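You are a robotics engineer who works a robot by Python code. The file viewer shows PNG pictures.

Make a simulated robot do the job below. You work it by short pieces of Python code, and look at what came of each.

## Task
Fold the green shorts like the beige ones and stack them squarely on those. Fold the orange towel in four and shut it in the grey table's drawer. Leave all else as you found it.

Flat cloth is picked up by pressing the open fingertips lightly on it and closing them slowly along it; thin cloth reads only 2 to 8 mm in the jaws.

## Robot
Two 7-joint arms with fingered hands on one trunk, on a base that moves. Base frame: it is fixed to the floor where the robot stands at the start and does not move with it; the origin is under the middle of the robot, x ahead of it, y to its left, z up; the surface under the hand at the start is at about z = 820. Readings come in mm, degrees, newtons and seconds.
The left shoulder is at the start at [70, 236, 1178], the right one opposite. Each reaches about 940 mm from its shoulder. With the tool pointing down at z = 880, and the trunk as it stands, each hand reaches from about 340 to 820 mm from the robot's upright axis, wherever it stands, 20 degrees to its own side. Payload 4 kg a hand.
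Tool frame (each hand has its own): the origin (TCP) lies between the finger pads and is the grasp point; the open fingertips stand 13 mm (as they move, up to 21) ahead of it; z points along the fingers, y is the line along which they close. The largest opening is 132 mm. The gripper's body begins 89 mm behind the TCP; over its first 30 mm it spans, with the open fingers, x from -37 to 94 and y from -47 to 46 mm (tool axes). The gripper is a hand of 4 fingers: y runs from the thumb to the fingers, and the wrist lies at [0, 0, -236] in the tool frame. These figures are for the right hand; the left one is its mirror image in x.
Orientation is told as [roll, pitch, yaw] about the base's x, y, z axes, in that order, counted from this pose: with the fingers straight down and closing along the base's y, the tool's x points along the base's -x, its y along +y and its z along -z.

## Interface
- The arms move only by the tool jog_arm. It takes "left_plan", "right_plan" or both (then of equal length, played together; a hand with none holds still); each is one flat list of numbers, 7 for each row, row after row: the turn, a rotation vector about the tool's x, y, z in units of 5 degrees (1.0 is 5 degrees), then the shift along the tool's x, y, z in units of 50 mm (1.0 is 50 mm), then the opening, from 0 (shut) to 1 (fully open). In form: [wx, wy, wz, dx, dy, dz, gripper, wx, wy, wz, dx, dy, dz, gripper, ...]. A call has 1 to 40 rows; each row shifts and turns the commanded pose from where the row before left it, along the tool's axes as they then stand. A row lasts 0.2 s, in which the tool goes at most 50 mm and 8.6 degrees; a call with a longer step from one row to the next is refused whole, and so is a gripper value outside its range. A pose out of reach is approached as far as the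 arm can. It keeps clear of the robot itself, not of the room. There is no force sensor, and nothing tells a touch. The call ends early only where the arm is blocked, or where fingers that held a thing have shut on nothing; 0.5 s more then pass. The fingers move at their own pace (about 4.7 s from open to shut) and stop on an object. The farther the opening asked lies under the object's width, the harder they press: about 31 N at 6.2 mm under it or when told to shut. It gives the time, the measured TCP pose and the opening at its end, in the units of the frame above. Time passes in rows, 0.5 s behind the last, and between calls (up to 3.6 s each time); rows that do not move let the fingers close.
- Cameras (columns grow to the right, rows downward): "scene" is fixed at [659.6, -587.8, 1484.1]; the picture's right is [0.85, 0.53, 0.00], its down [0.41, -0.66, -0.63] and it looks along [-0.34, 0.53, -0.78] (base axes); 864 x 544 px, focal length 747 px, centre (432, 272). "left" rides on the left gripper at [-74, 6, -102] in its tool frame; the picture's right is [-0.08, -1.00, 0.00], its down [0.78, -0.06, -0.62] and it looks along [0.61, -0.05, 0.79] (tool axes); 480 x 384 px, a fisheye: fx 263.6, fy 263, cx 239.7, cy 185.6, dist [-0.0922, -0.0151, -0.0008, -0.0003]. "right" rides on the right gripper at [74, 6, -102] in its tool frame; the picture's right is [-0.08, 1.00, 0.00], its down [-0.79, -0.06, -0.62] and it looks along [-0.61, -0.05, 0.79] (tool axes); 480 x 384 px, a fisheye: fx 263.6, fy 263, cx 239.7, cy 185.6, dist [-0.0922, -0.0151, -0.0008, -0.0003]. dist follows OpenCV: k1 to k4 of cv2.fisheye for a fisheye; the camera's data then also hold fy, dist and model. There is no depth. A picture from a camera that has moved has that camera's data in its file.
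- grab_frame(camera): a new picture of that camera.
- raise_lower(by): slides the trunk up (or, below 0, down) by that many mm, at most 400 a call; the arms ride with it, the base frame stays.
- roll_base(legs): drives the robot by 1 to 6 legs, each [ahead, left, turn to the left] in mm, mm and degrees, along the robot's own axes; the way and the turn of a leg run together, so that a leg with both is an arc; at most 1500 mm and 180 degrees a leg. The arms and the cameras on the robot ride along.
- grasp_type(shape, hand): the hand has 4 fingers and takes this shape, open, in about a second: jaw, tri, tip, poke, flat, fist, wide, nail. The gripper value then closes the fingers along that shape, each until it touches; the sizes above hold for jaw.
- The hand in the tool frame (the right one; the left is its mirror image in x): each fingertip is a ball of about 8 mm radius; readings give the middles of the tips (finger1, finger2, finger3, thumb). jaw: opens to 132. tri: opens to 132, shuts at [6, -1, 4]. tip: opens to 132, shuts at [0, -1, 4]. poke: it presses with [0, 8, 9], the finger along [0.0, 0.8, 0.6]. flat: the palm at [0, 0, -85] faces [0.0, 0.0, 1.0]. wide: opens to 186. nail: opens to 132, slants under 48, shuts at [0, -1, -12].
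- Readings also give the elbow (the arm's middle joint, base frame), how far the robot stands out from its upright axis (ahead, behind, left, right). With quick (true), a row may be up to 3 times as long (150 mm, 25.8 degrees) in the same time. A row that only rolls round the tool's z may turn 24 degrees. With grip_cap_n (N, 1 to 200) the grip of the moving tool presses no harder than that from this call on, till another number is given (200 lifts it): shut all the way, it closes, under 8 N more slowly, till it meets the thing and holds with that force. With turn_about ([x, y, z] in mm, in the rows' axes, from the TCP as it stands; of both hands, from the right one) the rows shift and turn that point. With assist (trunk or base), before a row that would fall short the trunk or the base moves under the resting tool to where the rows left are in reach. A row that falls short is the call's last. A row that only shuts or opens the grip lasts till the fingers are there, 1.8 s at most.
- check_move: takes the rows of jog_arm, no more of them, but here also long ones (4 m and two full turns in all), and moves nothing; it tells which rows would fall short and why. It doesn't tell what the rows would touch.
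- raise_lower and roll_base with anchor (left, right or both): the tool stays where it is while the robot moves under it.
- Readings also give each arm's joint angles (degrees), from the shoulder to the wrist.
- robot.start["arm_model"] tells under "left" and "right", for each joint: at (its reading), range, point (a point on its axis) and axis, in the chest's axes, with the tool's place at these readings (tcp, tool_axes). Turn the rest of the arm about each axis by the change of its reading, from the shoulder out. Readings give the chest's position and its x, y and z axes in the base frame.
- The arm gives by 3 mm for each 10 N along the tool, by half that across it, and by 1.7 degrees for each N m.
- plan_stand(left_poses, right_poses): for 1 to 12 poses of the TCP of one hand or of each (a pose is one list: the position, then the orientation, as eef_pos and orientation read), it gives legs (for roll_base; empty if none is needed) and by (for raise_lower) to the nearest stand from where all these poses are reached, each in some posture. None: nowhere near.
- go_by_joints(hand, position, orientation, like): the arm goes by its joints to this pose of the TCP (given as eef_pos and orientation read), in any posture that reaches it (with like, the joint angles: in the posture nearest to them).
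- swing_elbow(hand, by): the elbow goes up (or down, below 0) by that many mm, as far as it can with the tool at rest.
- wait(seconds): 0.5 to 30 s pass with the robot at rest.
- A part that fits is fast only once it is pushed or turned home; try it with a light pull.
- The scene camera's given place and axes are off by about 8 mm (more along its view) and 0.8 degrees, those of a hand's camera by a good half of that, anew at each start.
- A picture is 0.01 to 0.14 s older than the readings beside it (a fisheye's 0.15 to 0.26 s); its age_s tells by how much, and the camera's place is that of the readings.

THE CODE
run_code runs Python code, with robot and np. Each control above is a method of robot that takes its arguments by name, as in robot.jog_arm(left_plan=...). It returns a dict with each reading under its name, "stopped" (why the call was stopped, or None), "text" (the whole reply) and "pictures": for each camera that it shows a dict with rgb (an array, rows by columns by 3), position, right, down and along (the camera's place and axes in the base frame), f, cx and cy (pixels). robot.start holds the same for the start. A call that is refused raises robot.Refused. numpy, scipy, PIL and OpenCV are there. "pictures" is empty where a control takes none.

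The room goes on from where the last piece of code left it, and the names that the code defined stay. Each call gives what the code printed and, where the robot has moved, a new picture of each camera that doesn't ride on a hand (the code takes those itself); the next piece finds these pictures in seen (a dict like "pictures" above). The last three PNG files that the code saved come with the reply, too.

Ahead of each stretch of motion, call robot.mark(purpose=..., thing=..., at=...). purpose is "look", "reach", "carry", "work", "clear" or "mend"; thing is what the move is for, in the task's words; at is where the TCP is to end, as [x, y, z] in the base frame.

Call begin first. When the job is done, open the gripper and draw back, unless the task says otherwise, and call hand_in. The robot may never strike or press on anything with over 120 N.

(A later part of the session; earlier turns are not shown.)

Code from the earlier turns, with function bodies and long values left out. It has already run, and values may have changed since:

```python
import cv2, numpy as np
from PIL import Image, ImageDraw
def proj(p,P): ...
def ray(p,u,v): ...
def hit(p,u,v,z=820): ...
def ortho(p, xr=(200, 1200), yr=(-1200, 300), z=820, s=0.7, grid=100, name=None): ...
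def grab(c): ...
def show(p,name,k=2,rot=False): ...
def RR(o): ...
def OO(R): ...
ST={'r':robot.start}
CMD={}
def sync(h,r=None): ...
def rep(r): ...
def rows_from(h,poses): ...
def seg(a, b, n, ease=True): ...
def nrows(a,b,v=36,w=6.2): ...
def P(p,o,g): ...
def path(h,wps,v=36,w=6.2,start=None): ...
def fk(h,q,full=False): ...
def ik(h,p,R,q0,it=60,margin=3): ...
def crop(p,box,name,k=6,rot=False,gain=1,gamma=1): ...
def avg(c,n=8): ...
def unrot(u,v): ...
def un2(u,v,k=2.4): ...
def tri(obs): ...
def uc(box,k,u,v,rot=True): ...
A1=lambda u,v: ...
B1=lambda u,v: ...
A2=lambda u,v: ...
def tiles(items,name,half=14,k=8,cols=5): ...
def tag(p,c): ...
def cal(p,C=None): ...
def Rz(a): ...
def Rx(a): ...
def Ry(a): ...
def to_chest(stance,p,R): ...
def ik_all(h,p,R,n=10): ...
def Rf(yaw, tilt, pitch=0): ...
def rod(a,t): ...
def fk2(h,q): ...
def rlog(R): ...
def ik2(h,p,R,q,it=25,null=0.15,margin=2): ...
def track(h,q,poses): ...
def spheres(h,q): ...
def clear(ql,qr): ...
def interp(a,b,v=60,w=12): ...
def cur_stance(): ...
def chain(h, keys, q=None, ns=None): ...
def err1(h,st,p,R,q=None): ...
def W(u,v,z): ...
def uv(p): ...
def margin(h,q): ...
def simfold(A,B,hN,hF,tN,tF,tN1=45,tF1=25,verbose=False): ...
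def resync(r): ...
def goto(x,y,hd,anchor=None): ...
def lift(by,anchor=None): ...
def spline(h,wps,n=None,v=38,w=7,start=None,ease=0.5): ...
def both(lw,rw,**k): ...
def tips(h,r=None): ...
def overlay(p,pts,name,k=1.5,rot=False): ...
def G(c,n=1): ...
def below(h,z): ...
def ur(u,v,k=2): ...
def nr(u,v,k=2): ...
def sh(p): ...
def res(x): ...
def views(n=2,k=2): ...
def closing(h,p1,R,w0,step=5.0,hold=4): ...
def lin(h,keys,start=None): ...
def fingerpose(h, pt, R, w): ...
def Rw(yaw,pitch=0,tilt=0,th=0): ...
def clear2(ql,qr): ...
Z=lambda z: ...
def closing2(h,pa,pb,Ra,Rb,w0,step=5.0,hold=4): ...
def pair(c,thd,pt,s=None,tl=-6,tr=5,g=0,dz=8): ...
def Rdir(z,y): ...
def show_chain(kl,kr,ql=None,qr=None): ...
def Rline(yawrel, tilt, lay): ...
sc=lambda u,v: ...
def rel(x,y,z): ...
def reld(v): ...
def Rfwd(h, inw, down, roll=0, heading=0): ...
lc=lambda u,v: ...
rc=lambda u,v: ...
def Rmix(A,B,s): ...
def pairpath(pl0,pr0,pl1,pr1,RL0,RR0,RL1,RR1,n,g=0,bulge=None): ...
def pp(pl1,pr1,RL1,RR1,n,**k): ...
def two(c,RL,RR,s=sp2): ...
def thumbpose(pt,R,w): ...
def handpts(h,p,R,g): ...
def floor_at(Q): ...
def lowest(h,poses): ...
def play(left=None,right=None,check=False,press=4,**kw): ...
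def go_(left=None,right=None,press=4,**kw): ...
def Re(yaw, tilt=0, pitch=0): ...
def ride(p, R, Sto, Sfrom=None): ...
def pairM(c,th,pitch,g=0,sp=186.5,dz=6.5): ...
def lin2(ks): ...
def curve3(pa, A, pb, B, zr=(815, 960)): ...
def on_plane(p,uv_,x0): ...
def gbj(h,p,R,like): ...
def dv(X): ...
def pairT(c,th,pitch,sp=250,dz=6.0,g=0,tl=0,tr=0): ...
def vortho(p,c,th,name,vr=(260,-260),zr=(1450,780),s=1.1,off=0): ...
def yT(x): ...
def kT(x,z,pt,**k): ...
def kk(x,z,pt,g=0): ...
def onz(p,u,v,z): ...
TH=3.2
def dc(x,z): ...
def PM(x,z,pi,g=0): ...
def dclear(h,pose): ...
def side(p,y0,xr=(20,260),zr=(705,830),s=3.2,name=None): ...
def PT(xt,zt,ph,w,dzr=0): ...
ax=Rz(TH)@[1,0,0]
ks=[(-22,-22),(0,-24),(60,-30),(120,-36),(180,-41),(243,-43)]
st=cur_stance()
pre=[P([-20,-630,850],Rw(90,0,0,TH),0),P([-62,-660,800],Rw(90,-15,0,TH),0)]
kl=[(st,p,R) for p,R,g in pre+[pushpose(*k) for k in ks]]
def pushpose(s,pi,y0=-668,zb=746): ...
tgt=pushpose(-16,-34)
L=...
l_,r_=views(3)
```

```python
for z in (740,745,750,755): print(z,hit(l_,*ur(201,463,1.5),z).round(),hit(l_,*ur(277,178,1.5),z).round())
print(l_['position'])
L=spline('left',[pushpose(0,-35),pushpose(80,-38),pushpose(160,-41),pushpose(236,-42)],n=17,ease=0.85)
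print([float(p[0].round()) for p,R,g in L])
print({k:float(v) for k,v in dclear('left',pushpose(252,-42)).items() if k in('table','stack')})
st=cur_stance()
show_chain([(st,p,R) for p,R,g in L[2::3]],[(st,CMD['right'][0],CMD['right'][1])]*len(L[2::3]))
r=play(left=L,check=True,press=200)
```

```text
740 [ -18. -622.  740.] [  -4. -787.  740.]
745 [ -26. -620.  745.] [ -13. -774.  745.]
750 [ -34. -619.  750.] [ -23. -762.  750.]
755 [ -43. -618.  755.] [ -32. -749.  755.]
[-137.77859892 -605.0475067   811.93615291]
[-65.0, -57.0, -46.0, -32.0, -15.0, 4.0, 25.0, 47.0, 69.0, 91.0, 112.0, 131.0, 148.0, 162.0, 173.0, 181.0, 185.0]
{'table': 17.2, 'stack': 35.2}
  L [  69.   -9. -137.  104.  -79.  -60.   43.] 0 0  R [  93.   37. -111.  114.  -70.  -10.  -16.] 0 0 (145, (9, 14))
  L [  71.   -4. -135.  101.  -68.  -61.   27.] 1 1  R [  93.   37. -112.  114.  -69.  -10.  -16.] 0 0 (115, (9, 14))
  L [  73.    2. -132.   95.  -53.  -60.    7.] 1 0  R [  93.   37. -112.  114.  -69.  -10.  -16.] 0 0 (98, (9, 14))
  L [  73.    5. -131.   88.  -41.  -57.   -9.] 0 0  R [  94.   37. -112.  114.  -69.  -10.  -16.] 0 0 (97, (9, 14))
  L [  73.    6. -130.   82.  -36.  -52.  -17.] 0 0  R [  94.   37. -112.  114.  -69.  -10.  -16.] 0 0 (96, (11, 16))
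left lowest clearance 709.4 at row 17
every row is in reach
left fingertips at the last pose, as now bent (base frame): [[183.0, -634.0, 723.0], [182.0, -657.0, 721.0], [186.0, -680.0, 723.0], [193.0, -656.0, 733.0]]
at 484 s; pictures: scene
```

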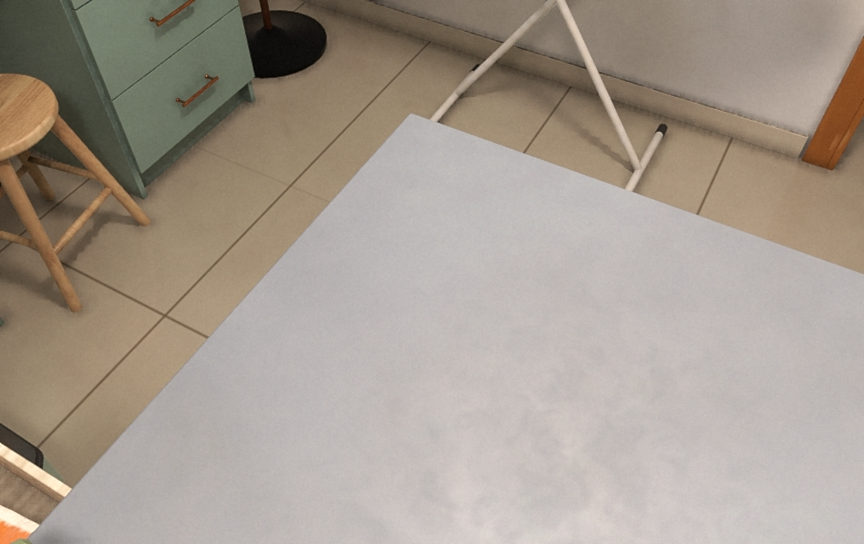

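```python
robot.mark(purpose='work',thing="grey table's drawer",at=[float(v) for v in pushpose(248,-42)[0]])
r=play(left=L,press=200)
print(ST['r']['left_fingertips'])
l_,r_=views(3)
```

```text
t 487.5 stopped: None
  left [183.1, -657.1, 729.7] [-41.9, 0.0, 93.2] w 0.0 elb [-17.8, -440.2, 1170.9] q [72.5, 6.9, -127.7, 81.3, -34.6, -52.3, -20.3] | cmd err [-1.8 -0.8  0.1]
  right [67.2, -856.3, 892.0] [-4.9, -0.1, 93.4] w 65.3 elb [-28.9, -1116.0, 1298.0] q [93.1, 37.3, -110.8, 114.5, -70.2, -10.3, -15.9] | cmd err [ 0.5 -1.6 -0.5]
  base [-404.9, -705.4, 1.7] chest [-401.4, -705.3, 1293.2]
[[-23.4, -2.6, 2.7], [-0.1, 10.4, 5.9], [22.8, -2.2, 1.4], [-0.1, -2.8, -1.3]]
at 488 s; pictures: scene, v.png
```

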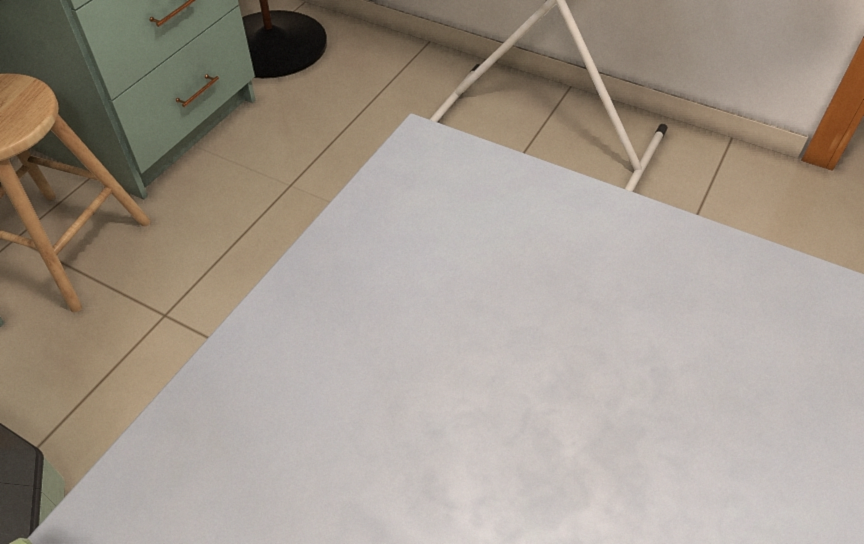

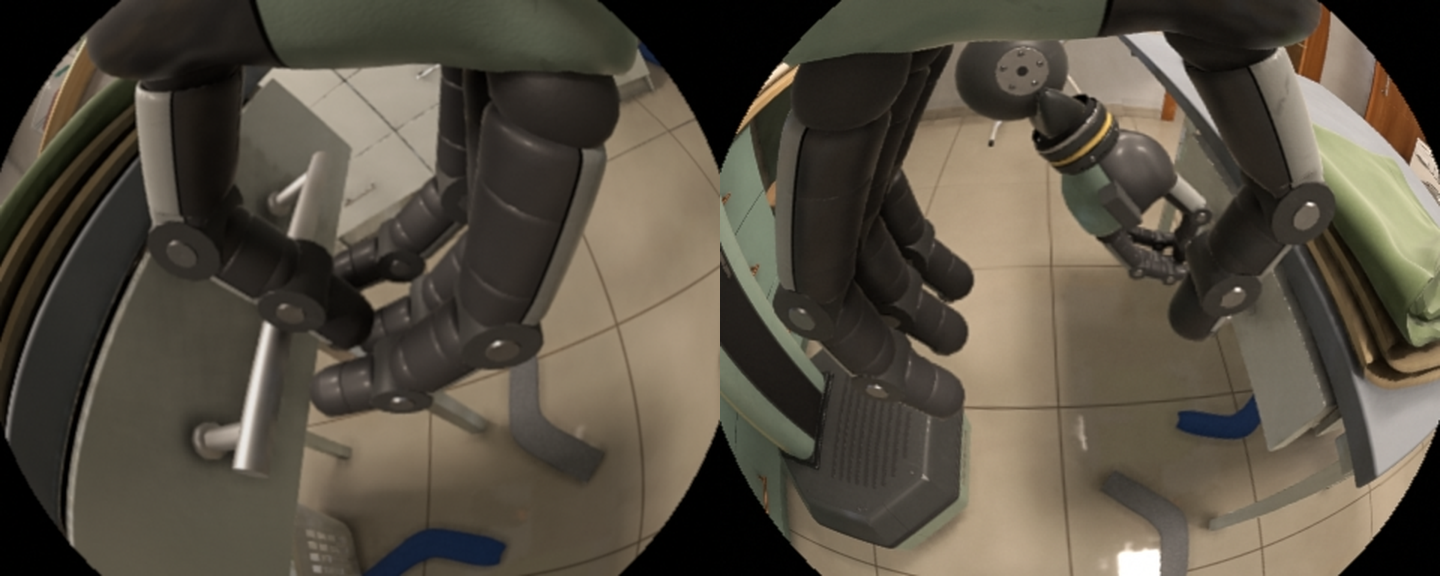

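```python
for z in (744,746.5,749): print(z,hit(l_,*ur(251,472,1.5),z).round(),hit(l_,*ur(323,153,1.5),z).round())
b=Image.fromarray(r_['rgb']).rotate(180).crop((330,190,470,350)).resize((700,800),Image.LANCZOS)
a=Image.fromarray(l_['rgb']).rotate(180).crop((0,150,210,384)).resize((718,800),Image.LANCZOS)
I=Image.new('RGB',(1418,800)); I.paste(a,(0,0)); I.paste(b,(718,0)); I=I.point(lambda v:255*(v/255)**0.8); I.save('c.png')
print('panel right bottom',hit(r_,*ur(1270-720,450,1.5),713).round(),'panel right top',hit(r_,*ur(1327-720,404,1.5),793).round())
```

```text
744 [ 199. -605.  744.] [ 207. -763.  744.]
746.5 [ 195. -605.  746.] [ 202. -755.  746.]
749 [ 191. -604.  749.] [ 198. -748.  749.]
panel right bottom [ 246. -862.  713.] panel right top [ 252. -856.  793.]
at 488 s; pictures: c.png
```

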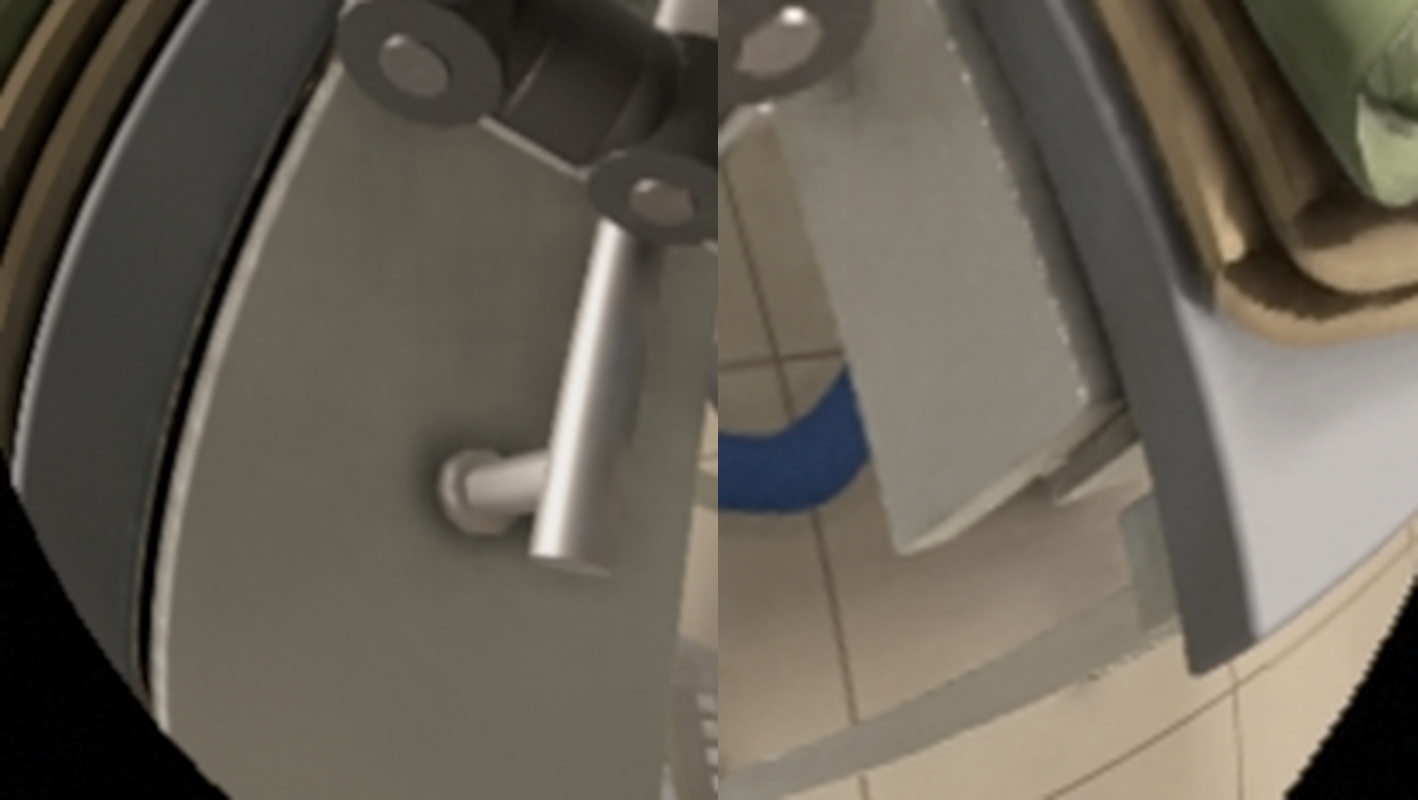

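```python
L=spline('left',[pushpose(258,-42)],n=5,ease=0.6)
print({k:float(v) for k,v in dclear('left',pushpose(268,-42)).items() if k in('table','stack')})
r=play(left=L,press=200)
print(ST['r']['left_fingertips'])
l_,r_=views(3)
print(hit(l_,*ur(251,472,1.5),746.5).round())
b=Image.fromarray(r_['rgb']).rotate(180).crop((330,190,470,350)).resize((700,800),Image.LANCZOS)
a=Image.fromarray(l_['rgb']).rotate(180).crop((0,150,210,384)).resize((718,800),Image.LANCZOS)
I=Image.new('RGB',(1418,800)); I.paste(a,(0,0)); I.paste(b,(718,0)); I=I.point(lambda v:255*(v/255)**0.8); I.save('c.png')
```

```text
{'table': 1.6, 'stack': 24.6}
t 489.2 stopped: None
  left [205.5, -656.3, 728.7] [-41.8, 0.0, 93.3] w 1.3 elb [-17.1, -444.8, 1171.9] q [72.8, 6.1, -128.0, 77.3, -33.0, -48.8, -22.3] | cmd err [-1.4 -1.3 -0.9]
  right [67.4, -856.3, 891.9] [-4.8, -0.1, 93.4] w 65.3 elb [-28.9, -1116.0, 1298.0] q [93.1, 37.3, -110.8, 114.6, -70.2, -10.3, -15.9] | cmd err [ 0.7 -1.6 -0.6]
  base [-404.9, -705.3, 1.7] chest [-401.0, -705.3, 1293.0]
[[-23.3, 1.1, 3.6], [-0.1, 10.4, 5.9], [23.1, 0.9, 3.8], [-0.2, -4.5, -0.7]]
[ 215. -604.  746.]
at 489 s; pictures: scene, v.png, c.png
```

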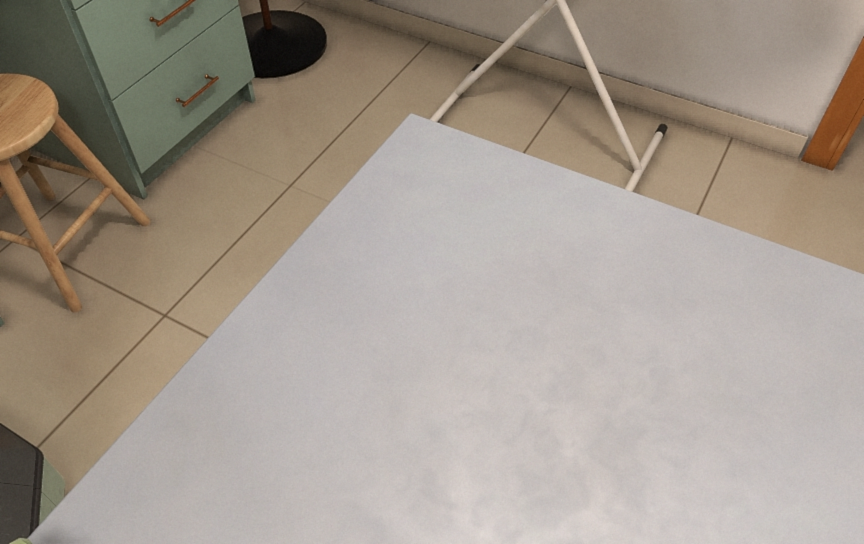

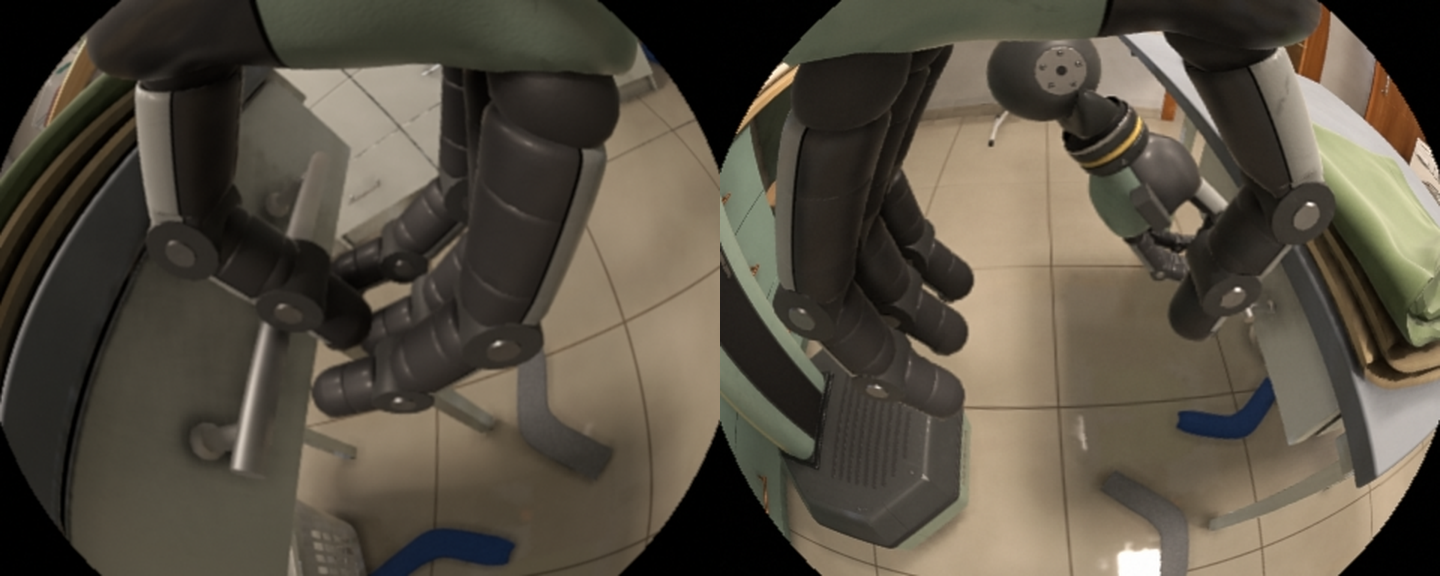

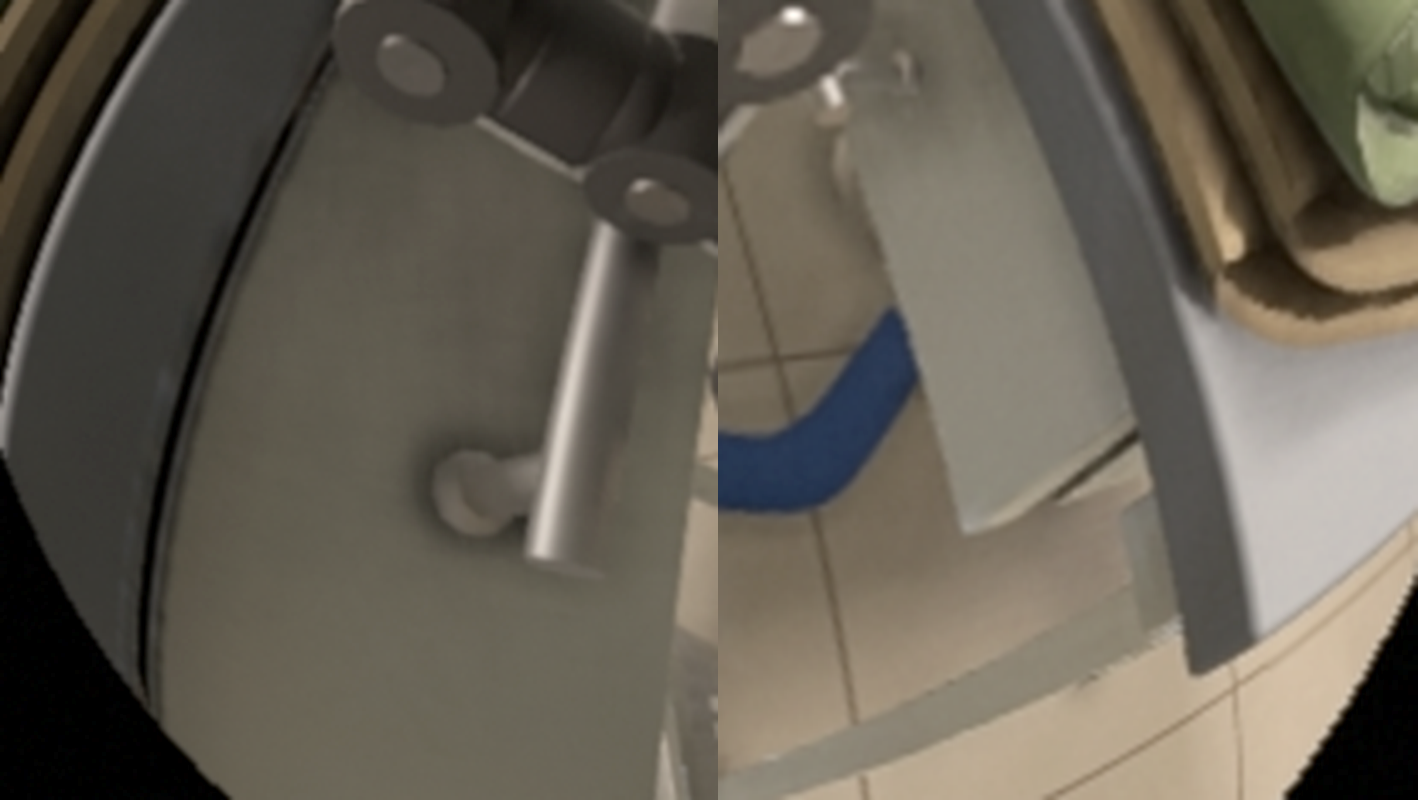

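```python
r_prev,l_prev=r_,l_
L=spline('left',[pushpose(264,-44)],n=3,ease=0.3)
print({k:float(v) for k,v in dclear('left',L[-1]).items() if k in('table','stack')})
r=play(left=L,press=200)
print(ST['r']['left_fingertips'])
l_,r_=views(3)
b=Image.fromarray(r_['rgb']).rotate(180).crop((350,240,440,330)).resize((720,720),Image.LANCZOS)
a=Image.fromarray(r_prev['rgb']).rotate(180).crop((350,240,440,330)).resize((720,720),Image.LANCZOS)
I=Image.new('RGB',(1440,720)); I.paste(a,(0,0)); I.paste(b,(720,0)); I=I.point(lambda v:255*(v/255)**0.8); I.save('c.png')
```

```text
{'table': 7.0, 'stack': 28.2}
t 490.3 stopped: None
  left [211.2, -655.8, 729.6] [-44.1, -0.1, 93.1] w 0.0 elb [-20.1, -440.0, 1163.9] q [71.3, 6.9, -127.0, 76.7, -29.8, -51.6, -26.4] | cmd err [-2.2 -1.1  0.4]
  right [67.5, -856.4, 892.2] [-4.9, -0.1, 93.4] w 65.3 elb [-28.9, -1116.0, 1298.0] q [93.1, 37.3, -110.8, 114.5, -70.2, -10.3, -16.0] | cmd err [ 0.8 -1.7 -0.3]
  base [-404.9, -705.3, 1.7] chest [-401.3, -705.3, 1293.3]
[[-23.6, -2.9, 2.0], [-0.3, 9.3, 6.4], [23.1, -3.4, 1.8], [-1.0, -2.6, -2.5]]
at 490 s; pictures: scene, v.png, c.png
```

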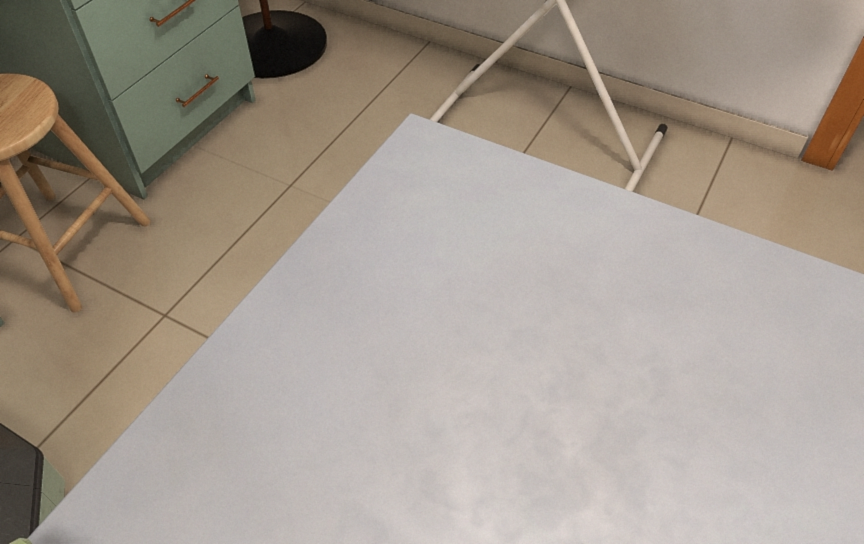

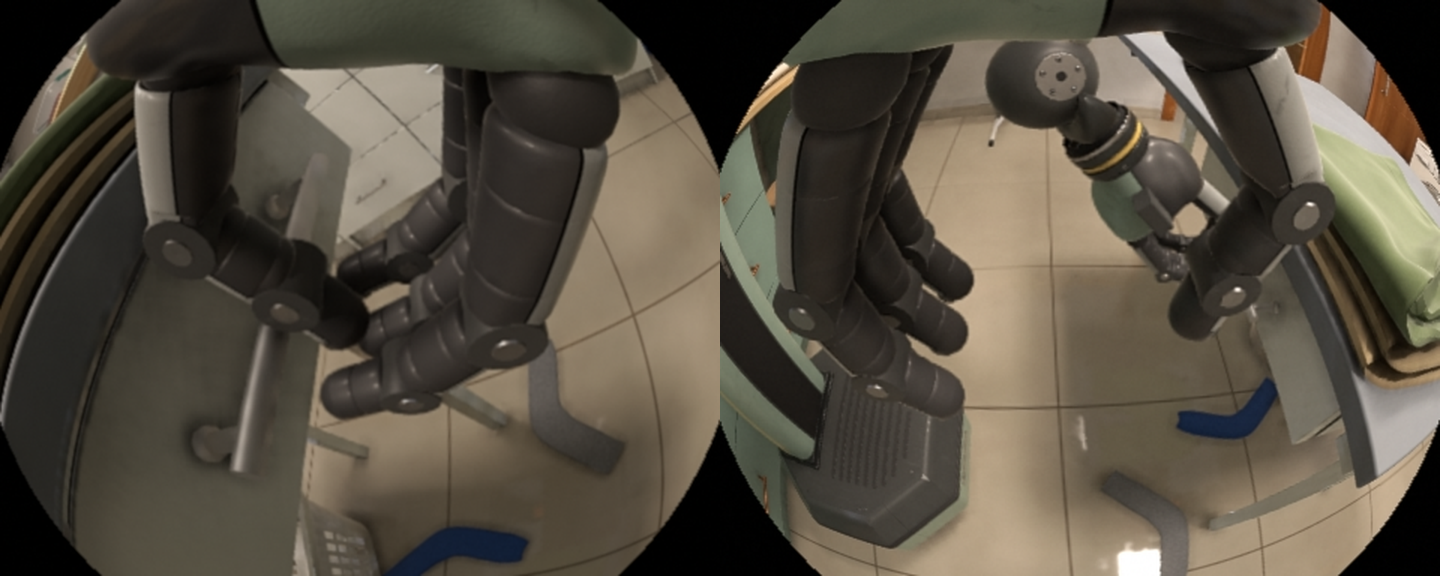

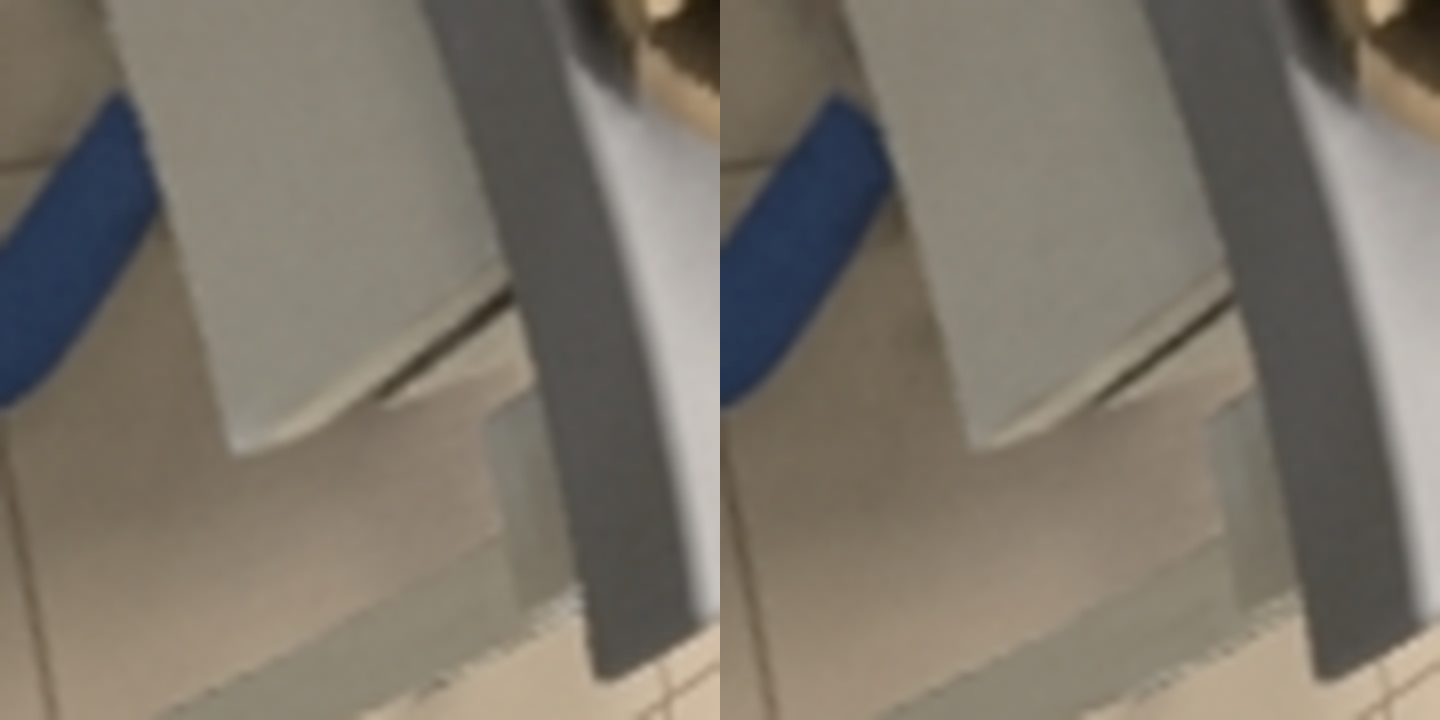

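```python
r_prev,l_prev=r_,l_
L=spline('left',[pushpose(269,-47)],n=3,ease=0.3)
print({k:float(v) for k,v in dclear('left',L[-1]).items() if k in('table','stack')})
r=play(left=L,press=200)
print(ST['r']['left_fingertips'])
l_,r_=views(3)
b=Image.fromarray(r_['rgb']).rotate(180).crop((350,240,440,330)).resize((720,720),Image.LANCZOS)
a=Image.fromarray(r_prev['rgb']).rotate(180).crop((350,240,440,330)).resize((720,720),Image.LANCZOS)
I=Image.new('RGB',(1440,720)); I.paste(a,(0,0)); I.paste(b,(720,0)); I=I.point(lambda v:255*(v/255)**0.8); I.save('c.png')
```

```text
{'table': 4.6, 'stack': 26.9}
t 491.4 stopped: None
  left [214.5, -655.7, 729.6] [-46.9, -0.3, 92.8] w 0.4 elb [-21.3, -444.9, 1161.9] q [71.1, 6.0, -129.3, 76.1, -26.7, -53.8, -26.9] | cmd err [-4.8 -1.4  0.9]
  right [66.8, -856.4, 892.2] [-4.9, -0.1, 93.4] w 65.3 elb [-28.9, -1116.0, 1298.0] q [93.0, 37.3, -110.8, 114.4, -70.2, -10.3, -16.0] | cmd err [ 0.1 -1.7 -0.3]
  base [-405.0, -705.3, 1.7] chest [-402.9, -705.4, 1293.4]
[[-23.5, -3.1, 2.3], [0.3, 10.3, 5.6], [23.1, -3.4, 1.8], [-0.4, 0.5, -4.3]]
at 491 s; pictures: scene, v.png, c.png
```

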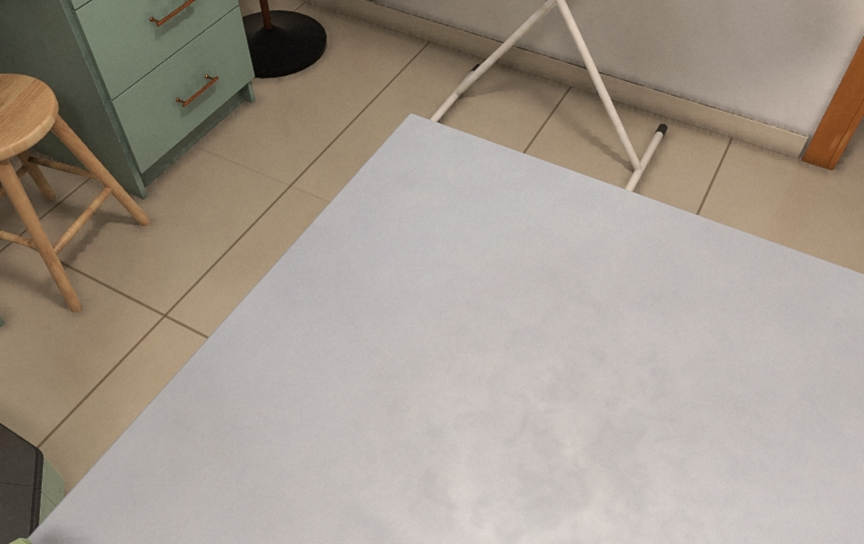

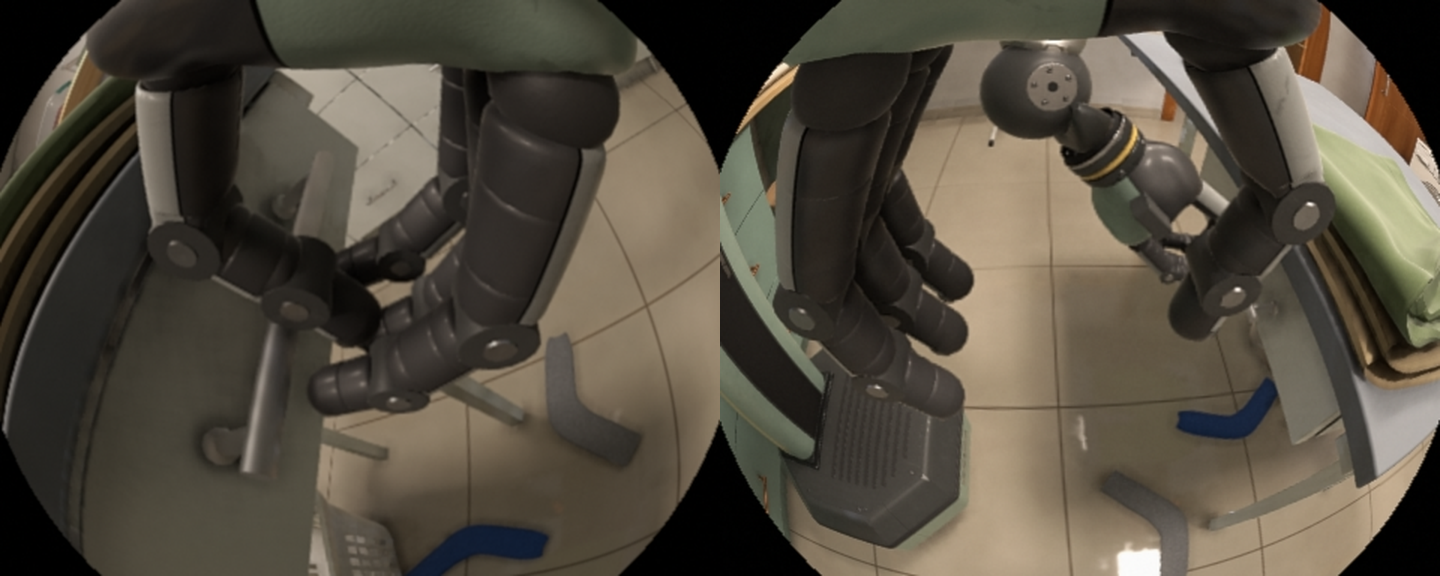

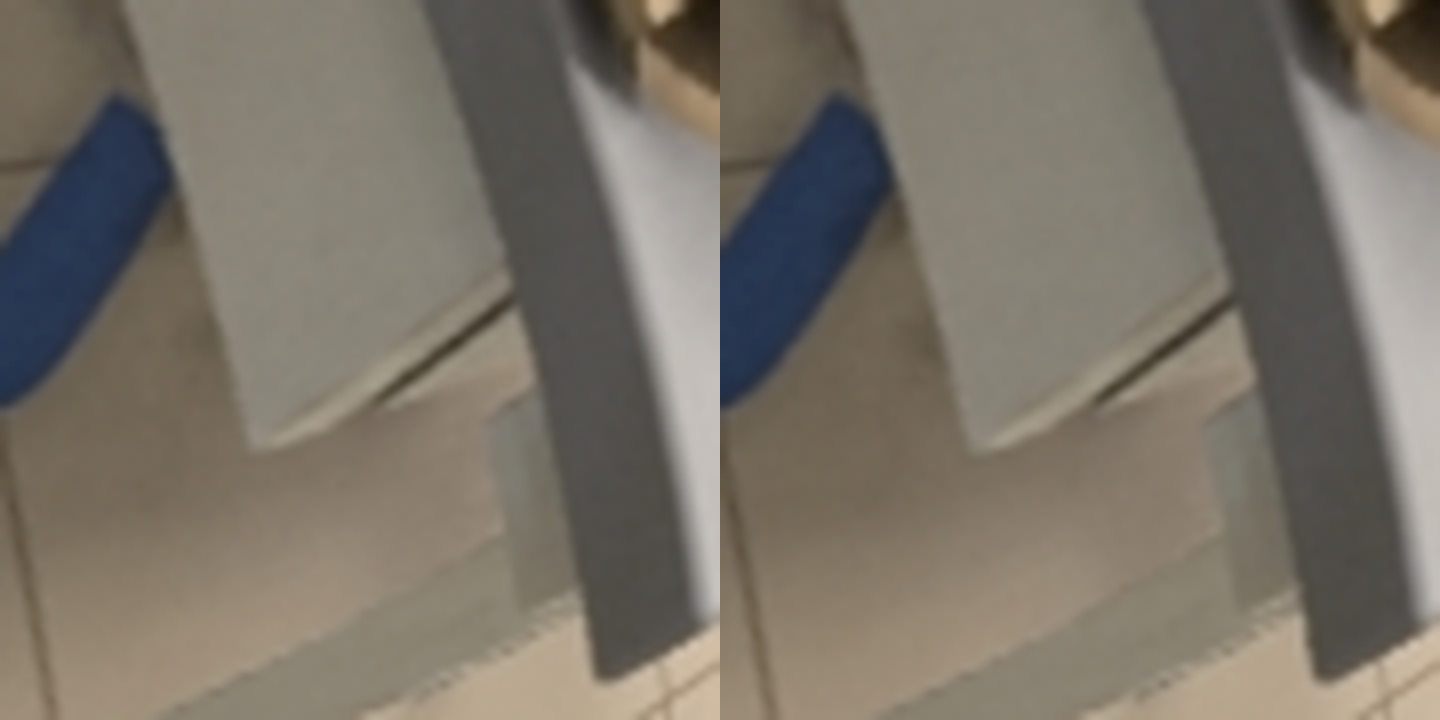

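```python
r_prev=r_
p0,R0,_=CMD['left']
wl=[P(p0-ax*35,R0,0),P(p0-ax*85+Z(25),Rw(90,-43,0,TH),1),P([90,-620,860],Rw(90,-36,0,TH),1),P([95,-570,1000],Rw(90,-32,0,TH),1)]
L=spline('left',wl,n=20,ease=0.4)
Rr_=spline('right',[P([95,-850,1005],Rw(90,-32,0,TH),1)],n=len(L))
w=0;mn=[]
for p,R,g in L:
    w=min(g*132,w+5.6); d=dclear('left',(p,R,w/132)); mn.append((round(p[0]),round(p[2]),round(w),float(min(d['table'],d['stack']))))
print(mn)
print(min(min(dclear('right',k)[n] for n in ('table','stack')) for k in Rr_))
st=cur_stance()
show_chain([(st,p,R) for p,R,g in L[3::4]],[(st,p,R) for p,R,g in Rr_[3::4]])
r=play(left=L,right=Rr_,check=True,press=200)
```

```text
[(207, 729, 0, 16.3), (194, 729, 0, 29.6), (179, 729, 6, 43.1), (162, 734, 11, 55.7), (145, 744, 17, 67.0), (132, 756, 22, 76.0), (121, 770, 28, 84.7), (111, 788, 34, 92.7), (101, 808, 39, 99.1), (94, 830, 45, 105.6), (90, 851, 50, 110.6), (90, 871, 56, 108.1), (90, 891, 62, 105.7), (90, 909, 67, 106.4), (91, 928, 73, 110.1), (91, 945, 78, 116.1), (92, 961, 84, 123.5), (93, 975, 90, 131.7), (94, 989, 95, 139.8), (95, 1000, 101, 147.7)]
98.4
  L [  69.   10. -125.   85.  -31.  -61.  -27.] 0 0  R [  95.   38. -111.  117.  -70.  -13.  -14.] 0 0 (103, (11, 16))
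  L [  63.   20. -105.  101.  -52.  -69.  -24.] 0 0  R [  98.   39. -111.  122.  -71.  -18.  -10.] 0 0 (120, (11, 14))
  L [  75.   22. -104.  115.  -82.  -56.    7.] 0 0  R [ 101.   40. -111.  128.  -72.  -23.   -6.] 0 0 (112, (9, 11))
  L [  94.   24. -111.  125.  -79.  -40.   13.] 0 0  R [ 104.   40. -111.  132.  -73.  -28.   -2.] 0 0 (130, (9, 11))
  L [ 104.   29. -109.  129.  -79.  -30.   11.] 0 0  R [ 106.   39. -112.  134.  -74.  -31.    1.] 0 0 (148, (9, 9))
left lowest clearance 663.9 at row 3
right lowest clearance 875.3 at row 1
every row is in reach
left fingertips at the last pose, as now bent (base frame): [[97.0, -548.0, 1000.0], [89.0, -571.0, 990.0], [99.0, -594.0, 1000.0], [92.0, -571.0, 1003.0]]
right fingertips at the last pose, as now bent (base frame): [[64.0, -876.0, 979.0], [63.0, -853.0, 979.0], [62.0, -830.0, 978.0], [133.0, -849.0, 1024.0]]
at 491 s; pictures: scene
```

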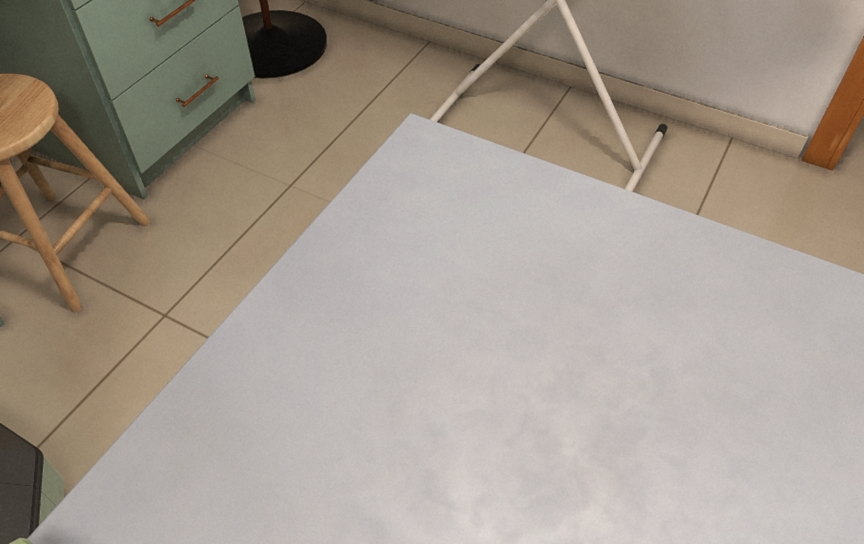

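```python
robot.mark(purpose='clear',thing="grey table's drawer",at=[95,-570,1000])
r=play(left=L,right=Rr_,press=200)
l_,r_=views(4)
a=ortho(l_,(150,620),(-950,-470),z=885,s=1.6,grid=50)
b=ortho(r_,(150,620),(-950,-470),z=890,s=1.6,grid=50)
I=Image.new('RGB',(a.width*2,a.height)); I.paste(a,(0,0)); I.paste(b,(a.width,0)); I.save('o.png')
```

```text
t 495.8 stopped: None
  left [93.6, -570.5, 1000.0] [-31.8, -0.2, 93.1] w 131.6 elb [-38.9, -331.0, 1398.1] q [111.3, 25.9, -117.2, 130.5, -72.0, -27.5, 13.8] | cmd err [-1.4 -0.5  0. ]
  right [95.7, -851.3, 1004.4] [-32.0, 0.1, 93.3] w 131.6 elb [-44.9, -1123.1, 1376.2] q [109.2, 38.5, -114.8, 135.2, -72.1, -30.3, 2.4] | cmd err [ 0.7 -1.3 -0.6]
  base [-404.9, -705.3, 1.7] chest [-401.7, -704.3, 1293.3]
at 496 s; pictures: scene, v.png, o.png
```

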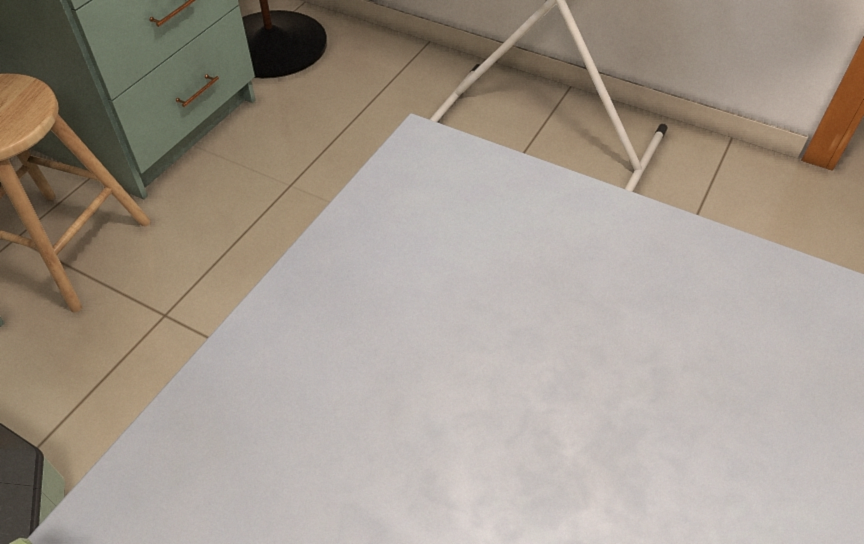

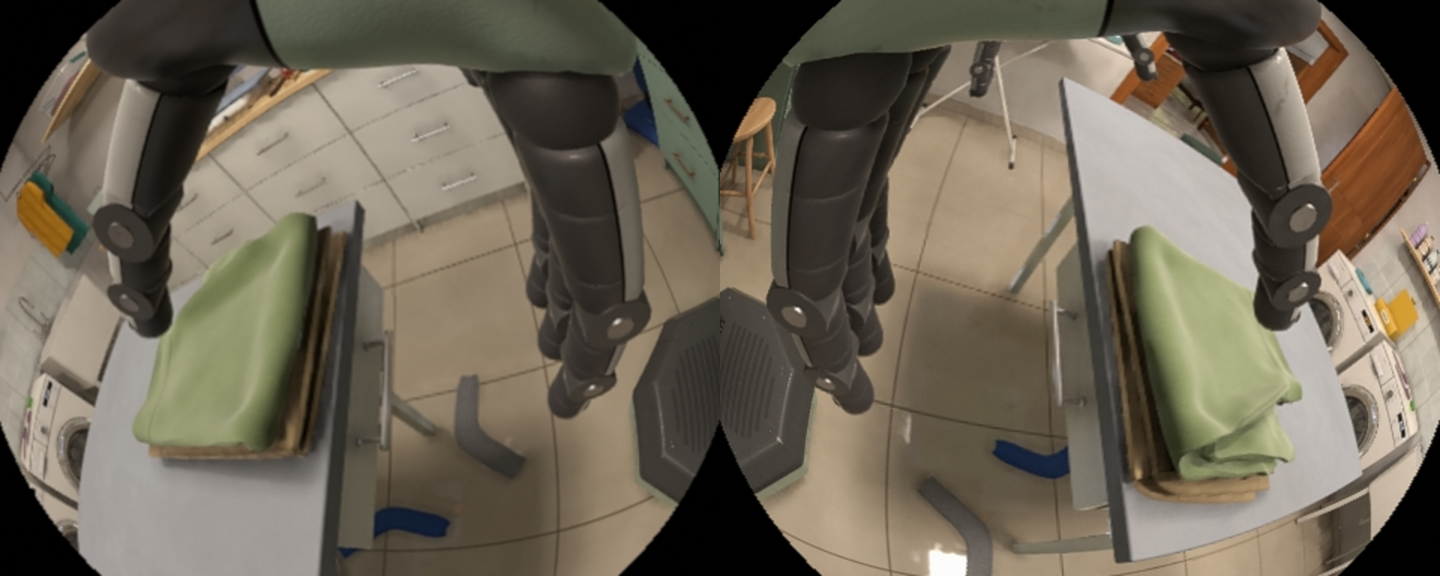

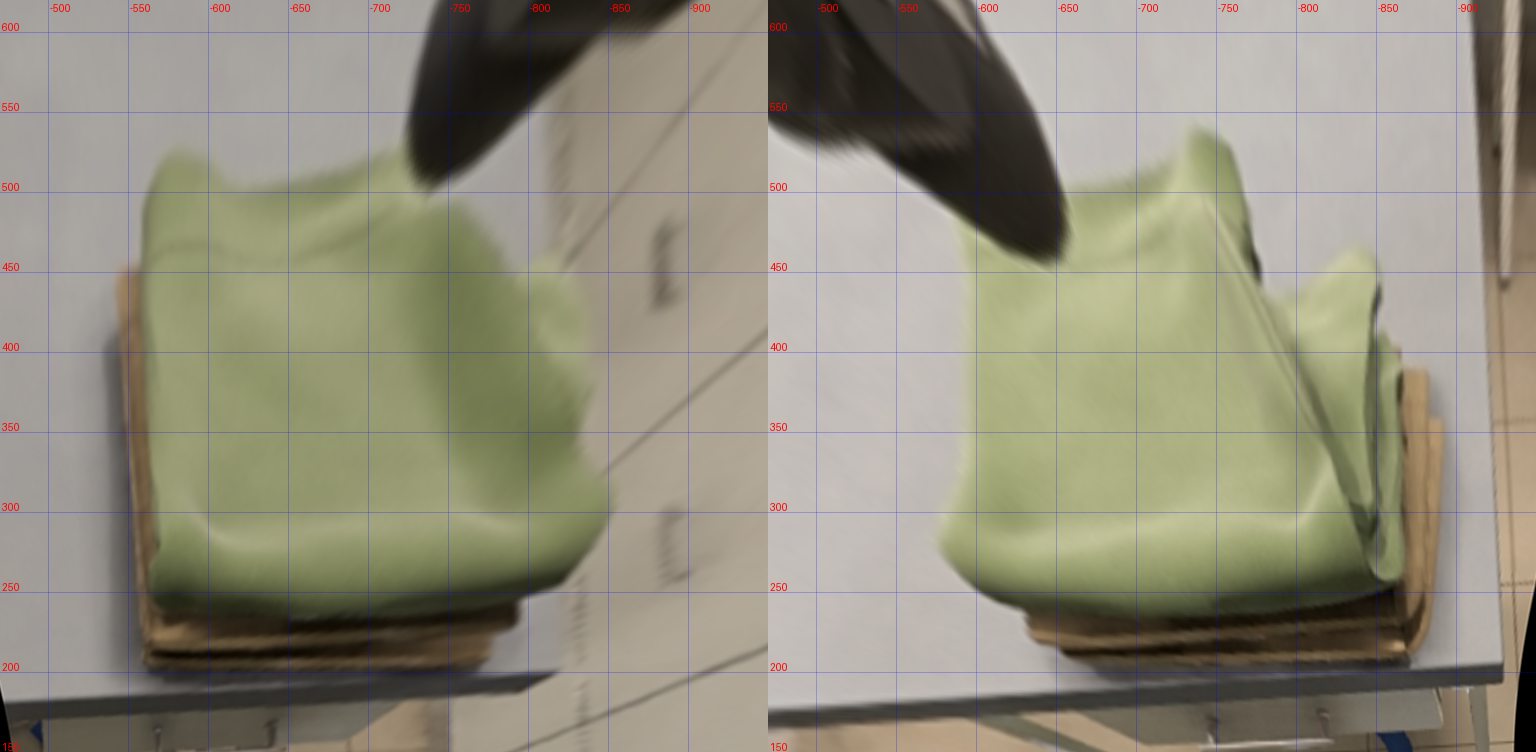

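```python
print('bar left end',tri([(l_,ur(383,448,1.5)),(r_,ur(1053-720,301,1.5))]))
print('bar right end',tri([(l_,ur(388,331,1.5)),(r_,ur(1059-720,406,1.5))]))
print('panel corner now',hit(r_,*ur(1073-720,510,1.5),713).round(),' at the stop',hit(r_prev,*ur(1293-720,444,1.5),713).round())
a=Image.fromarray(l_['rgb']).rotate(180).crop((190,150,310,384)).resize((480,936),Image.LANCZOS)
b=Image.fromarray(r_['rgb']).rotate(180).crop((190,150,310,384)).resize((480,936),Image.LANCZOS)
I=Image.new('RGB',(960,936)); I.paste(a,(0,0)); I.paste(b,(480,0)); I=I.point(lambda v:255*(v/255)**0.8); I.save('c.png')
s0=robot.start['pictures']['scene']['rgb']; s=G('scene',2)
I=Image.new('RGB',(1728,544)); I.paste(Image.fromarray(s0),(0,0)); I.paste(Image.fromarray(s['rgb']),(864,0)); I.save('s.png')
```

```text
bar left end (array([ 230.9, -605.9,  744.5]), [0.5, 0.5])
bar right end (array([ 238. , -750.4,  745.4]), [1.0, 1.0])
panel corner now [ 273. -863.  713.]  at the stop [ 273. -861.  713.]
at 496 s; pictures: c.png, s.png
```

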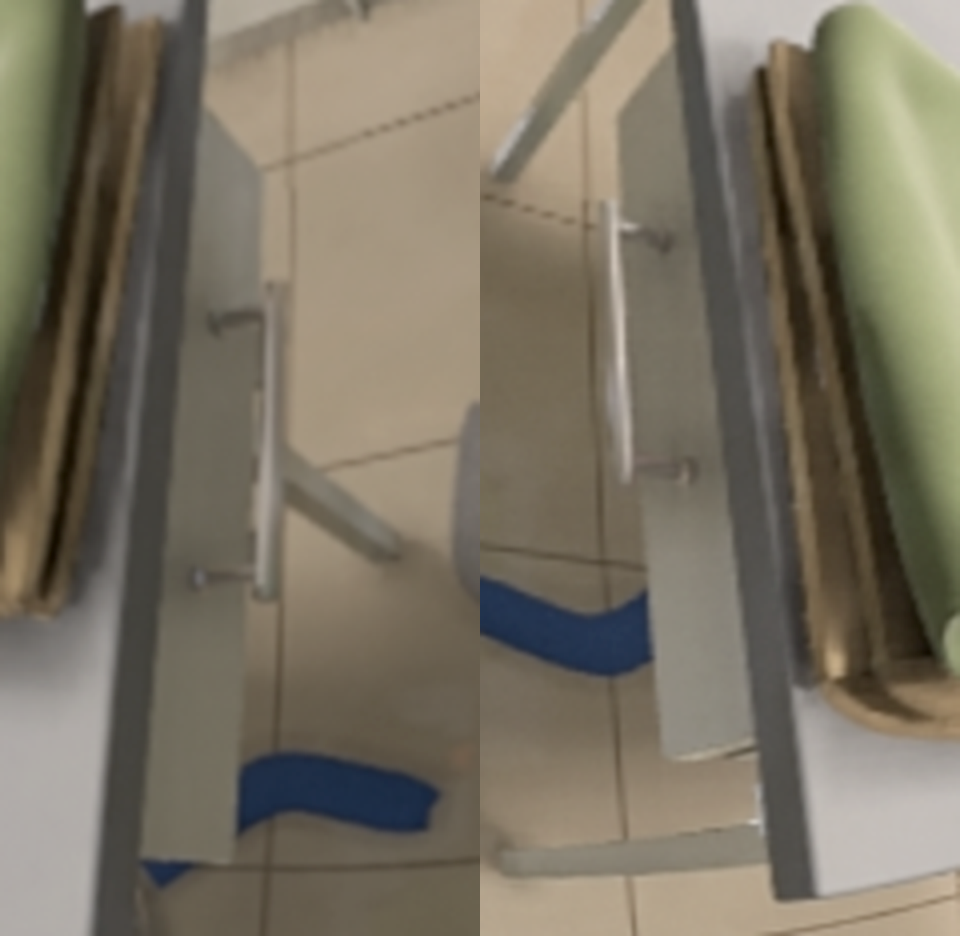

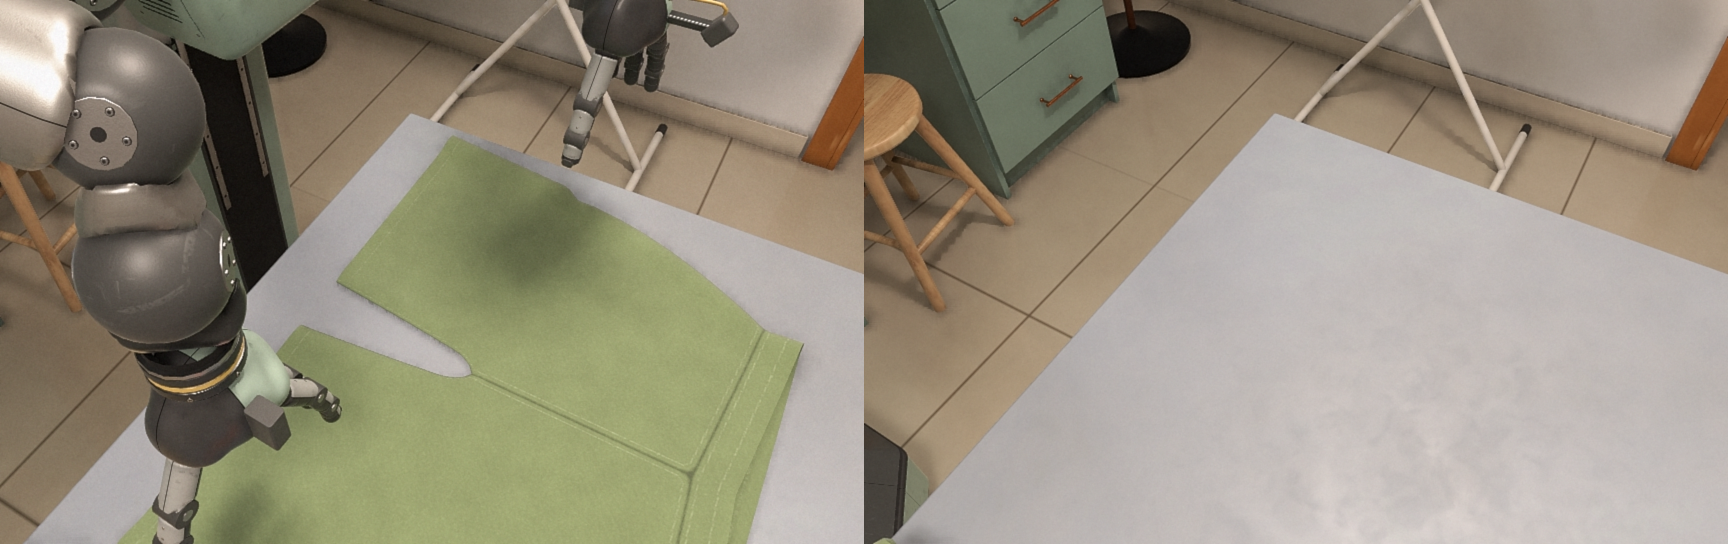

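Request:
hand_in()

```text
Handed in.
```

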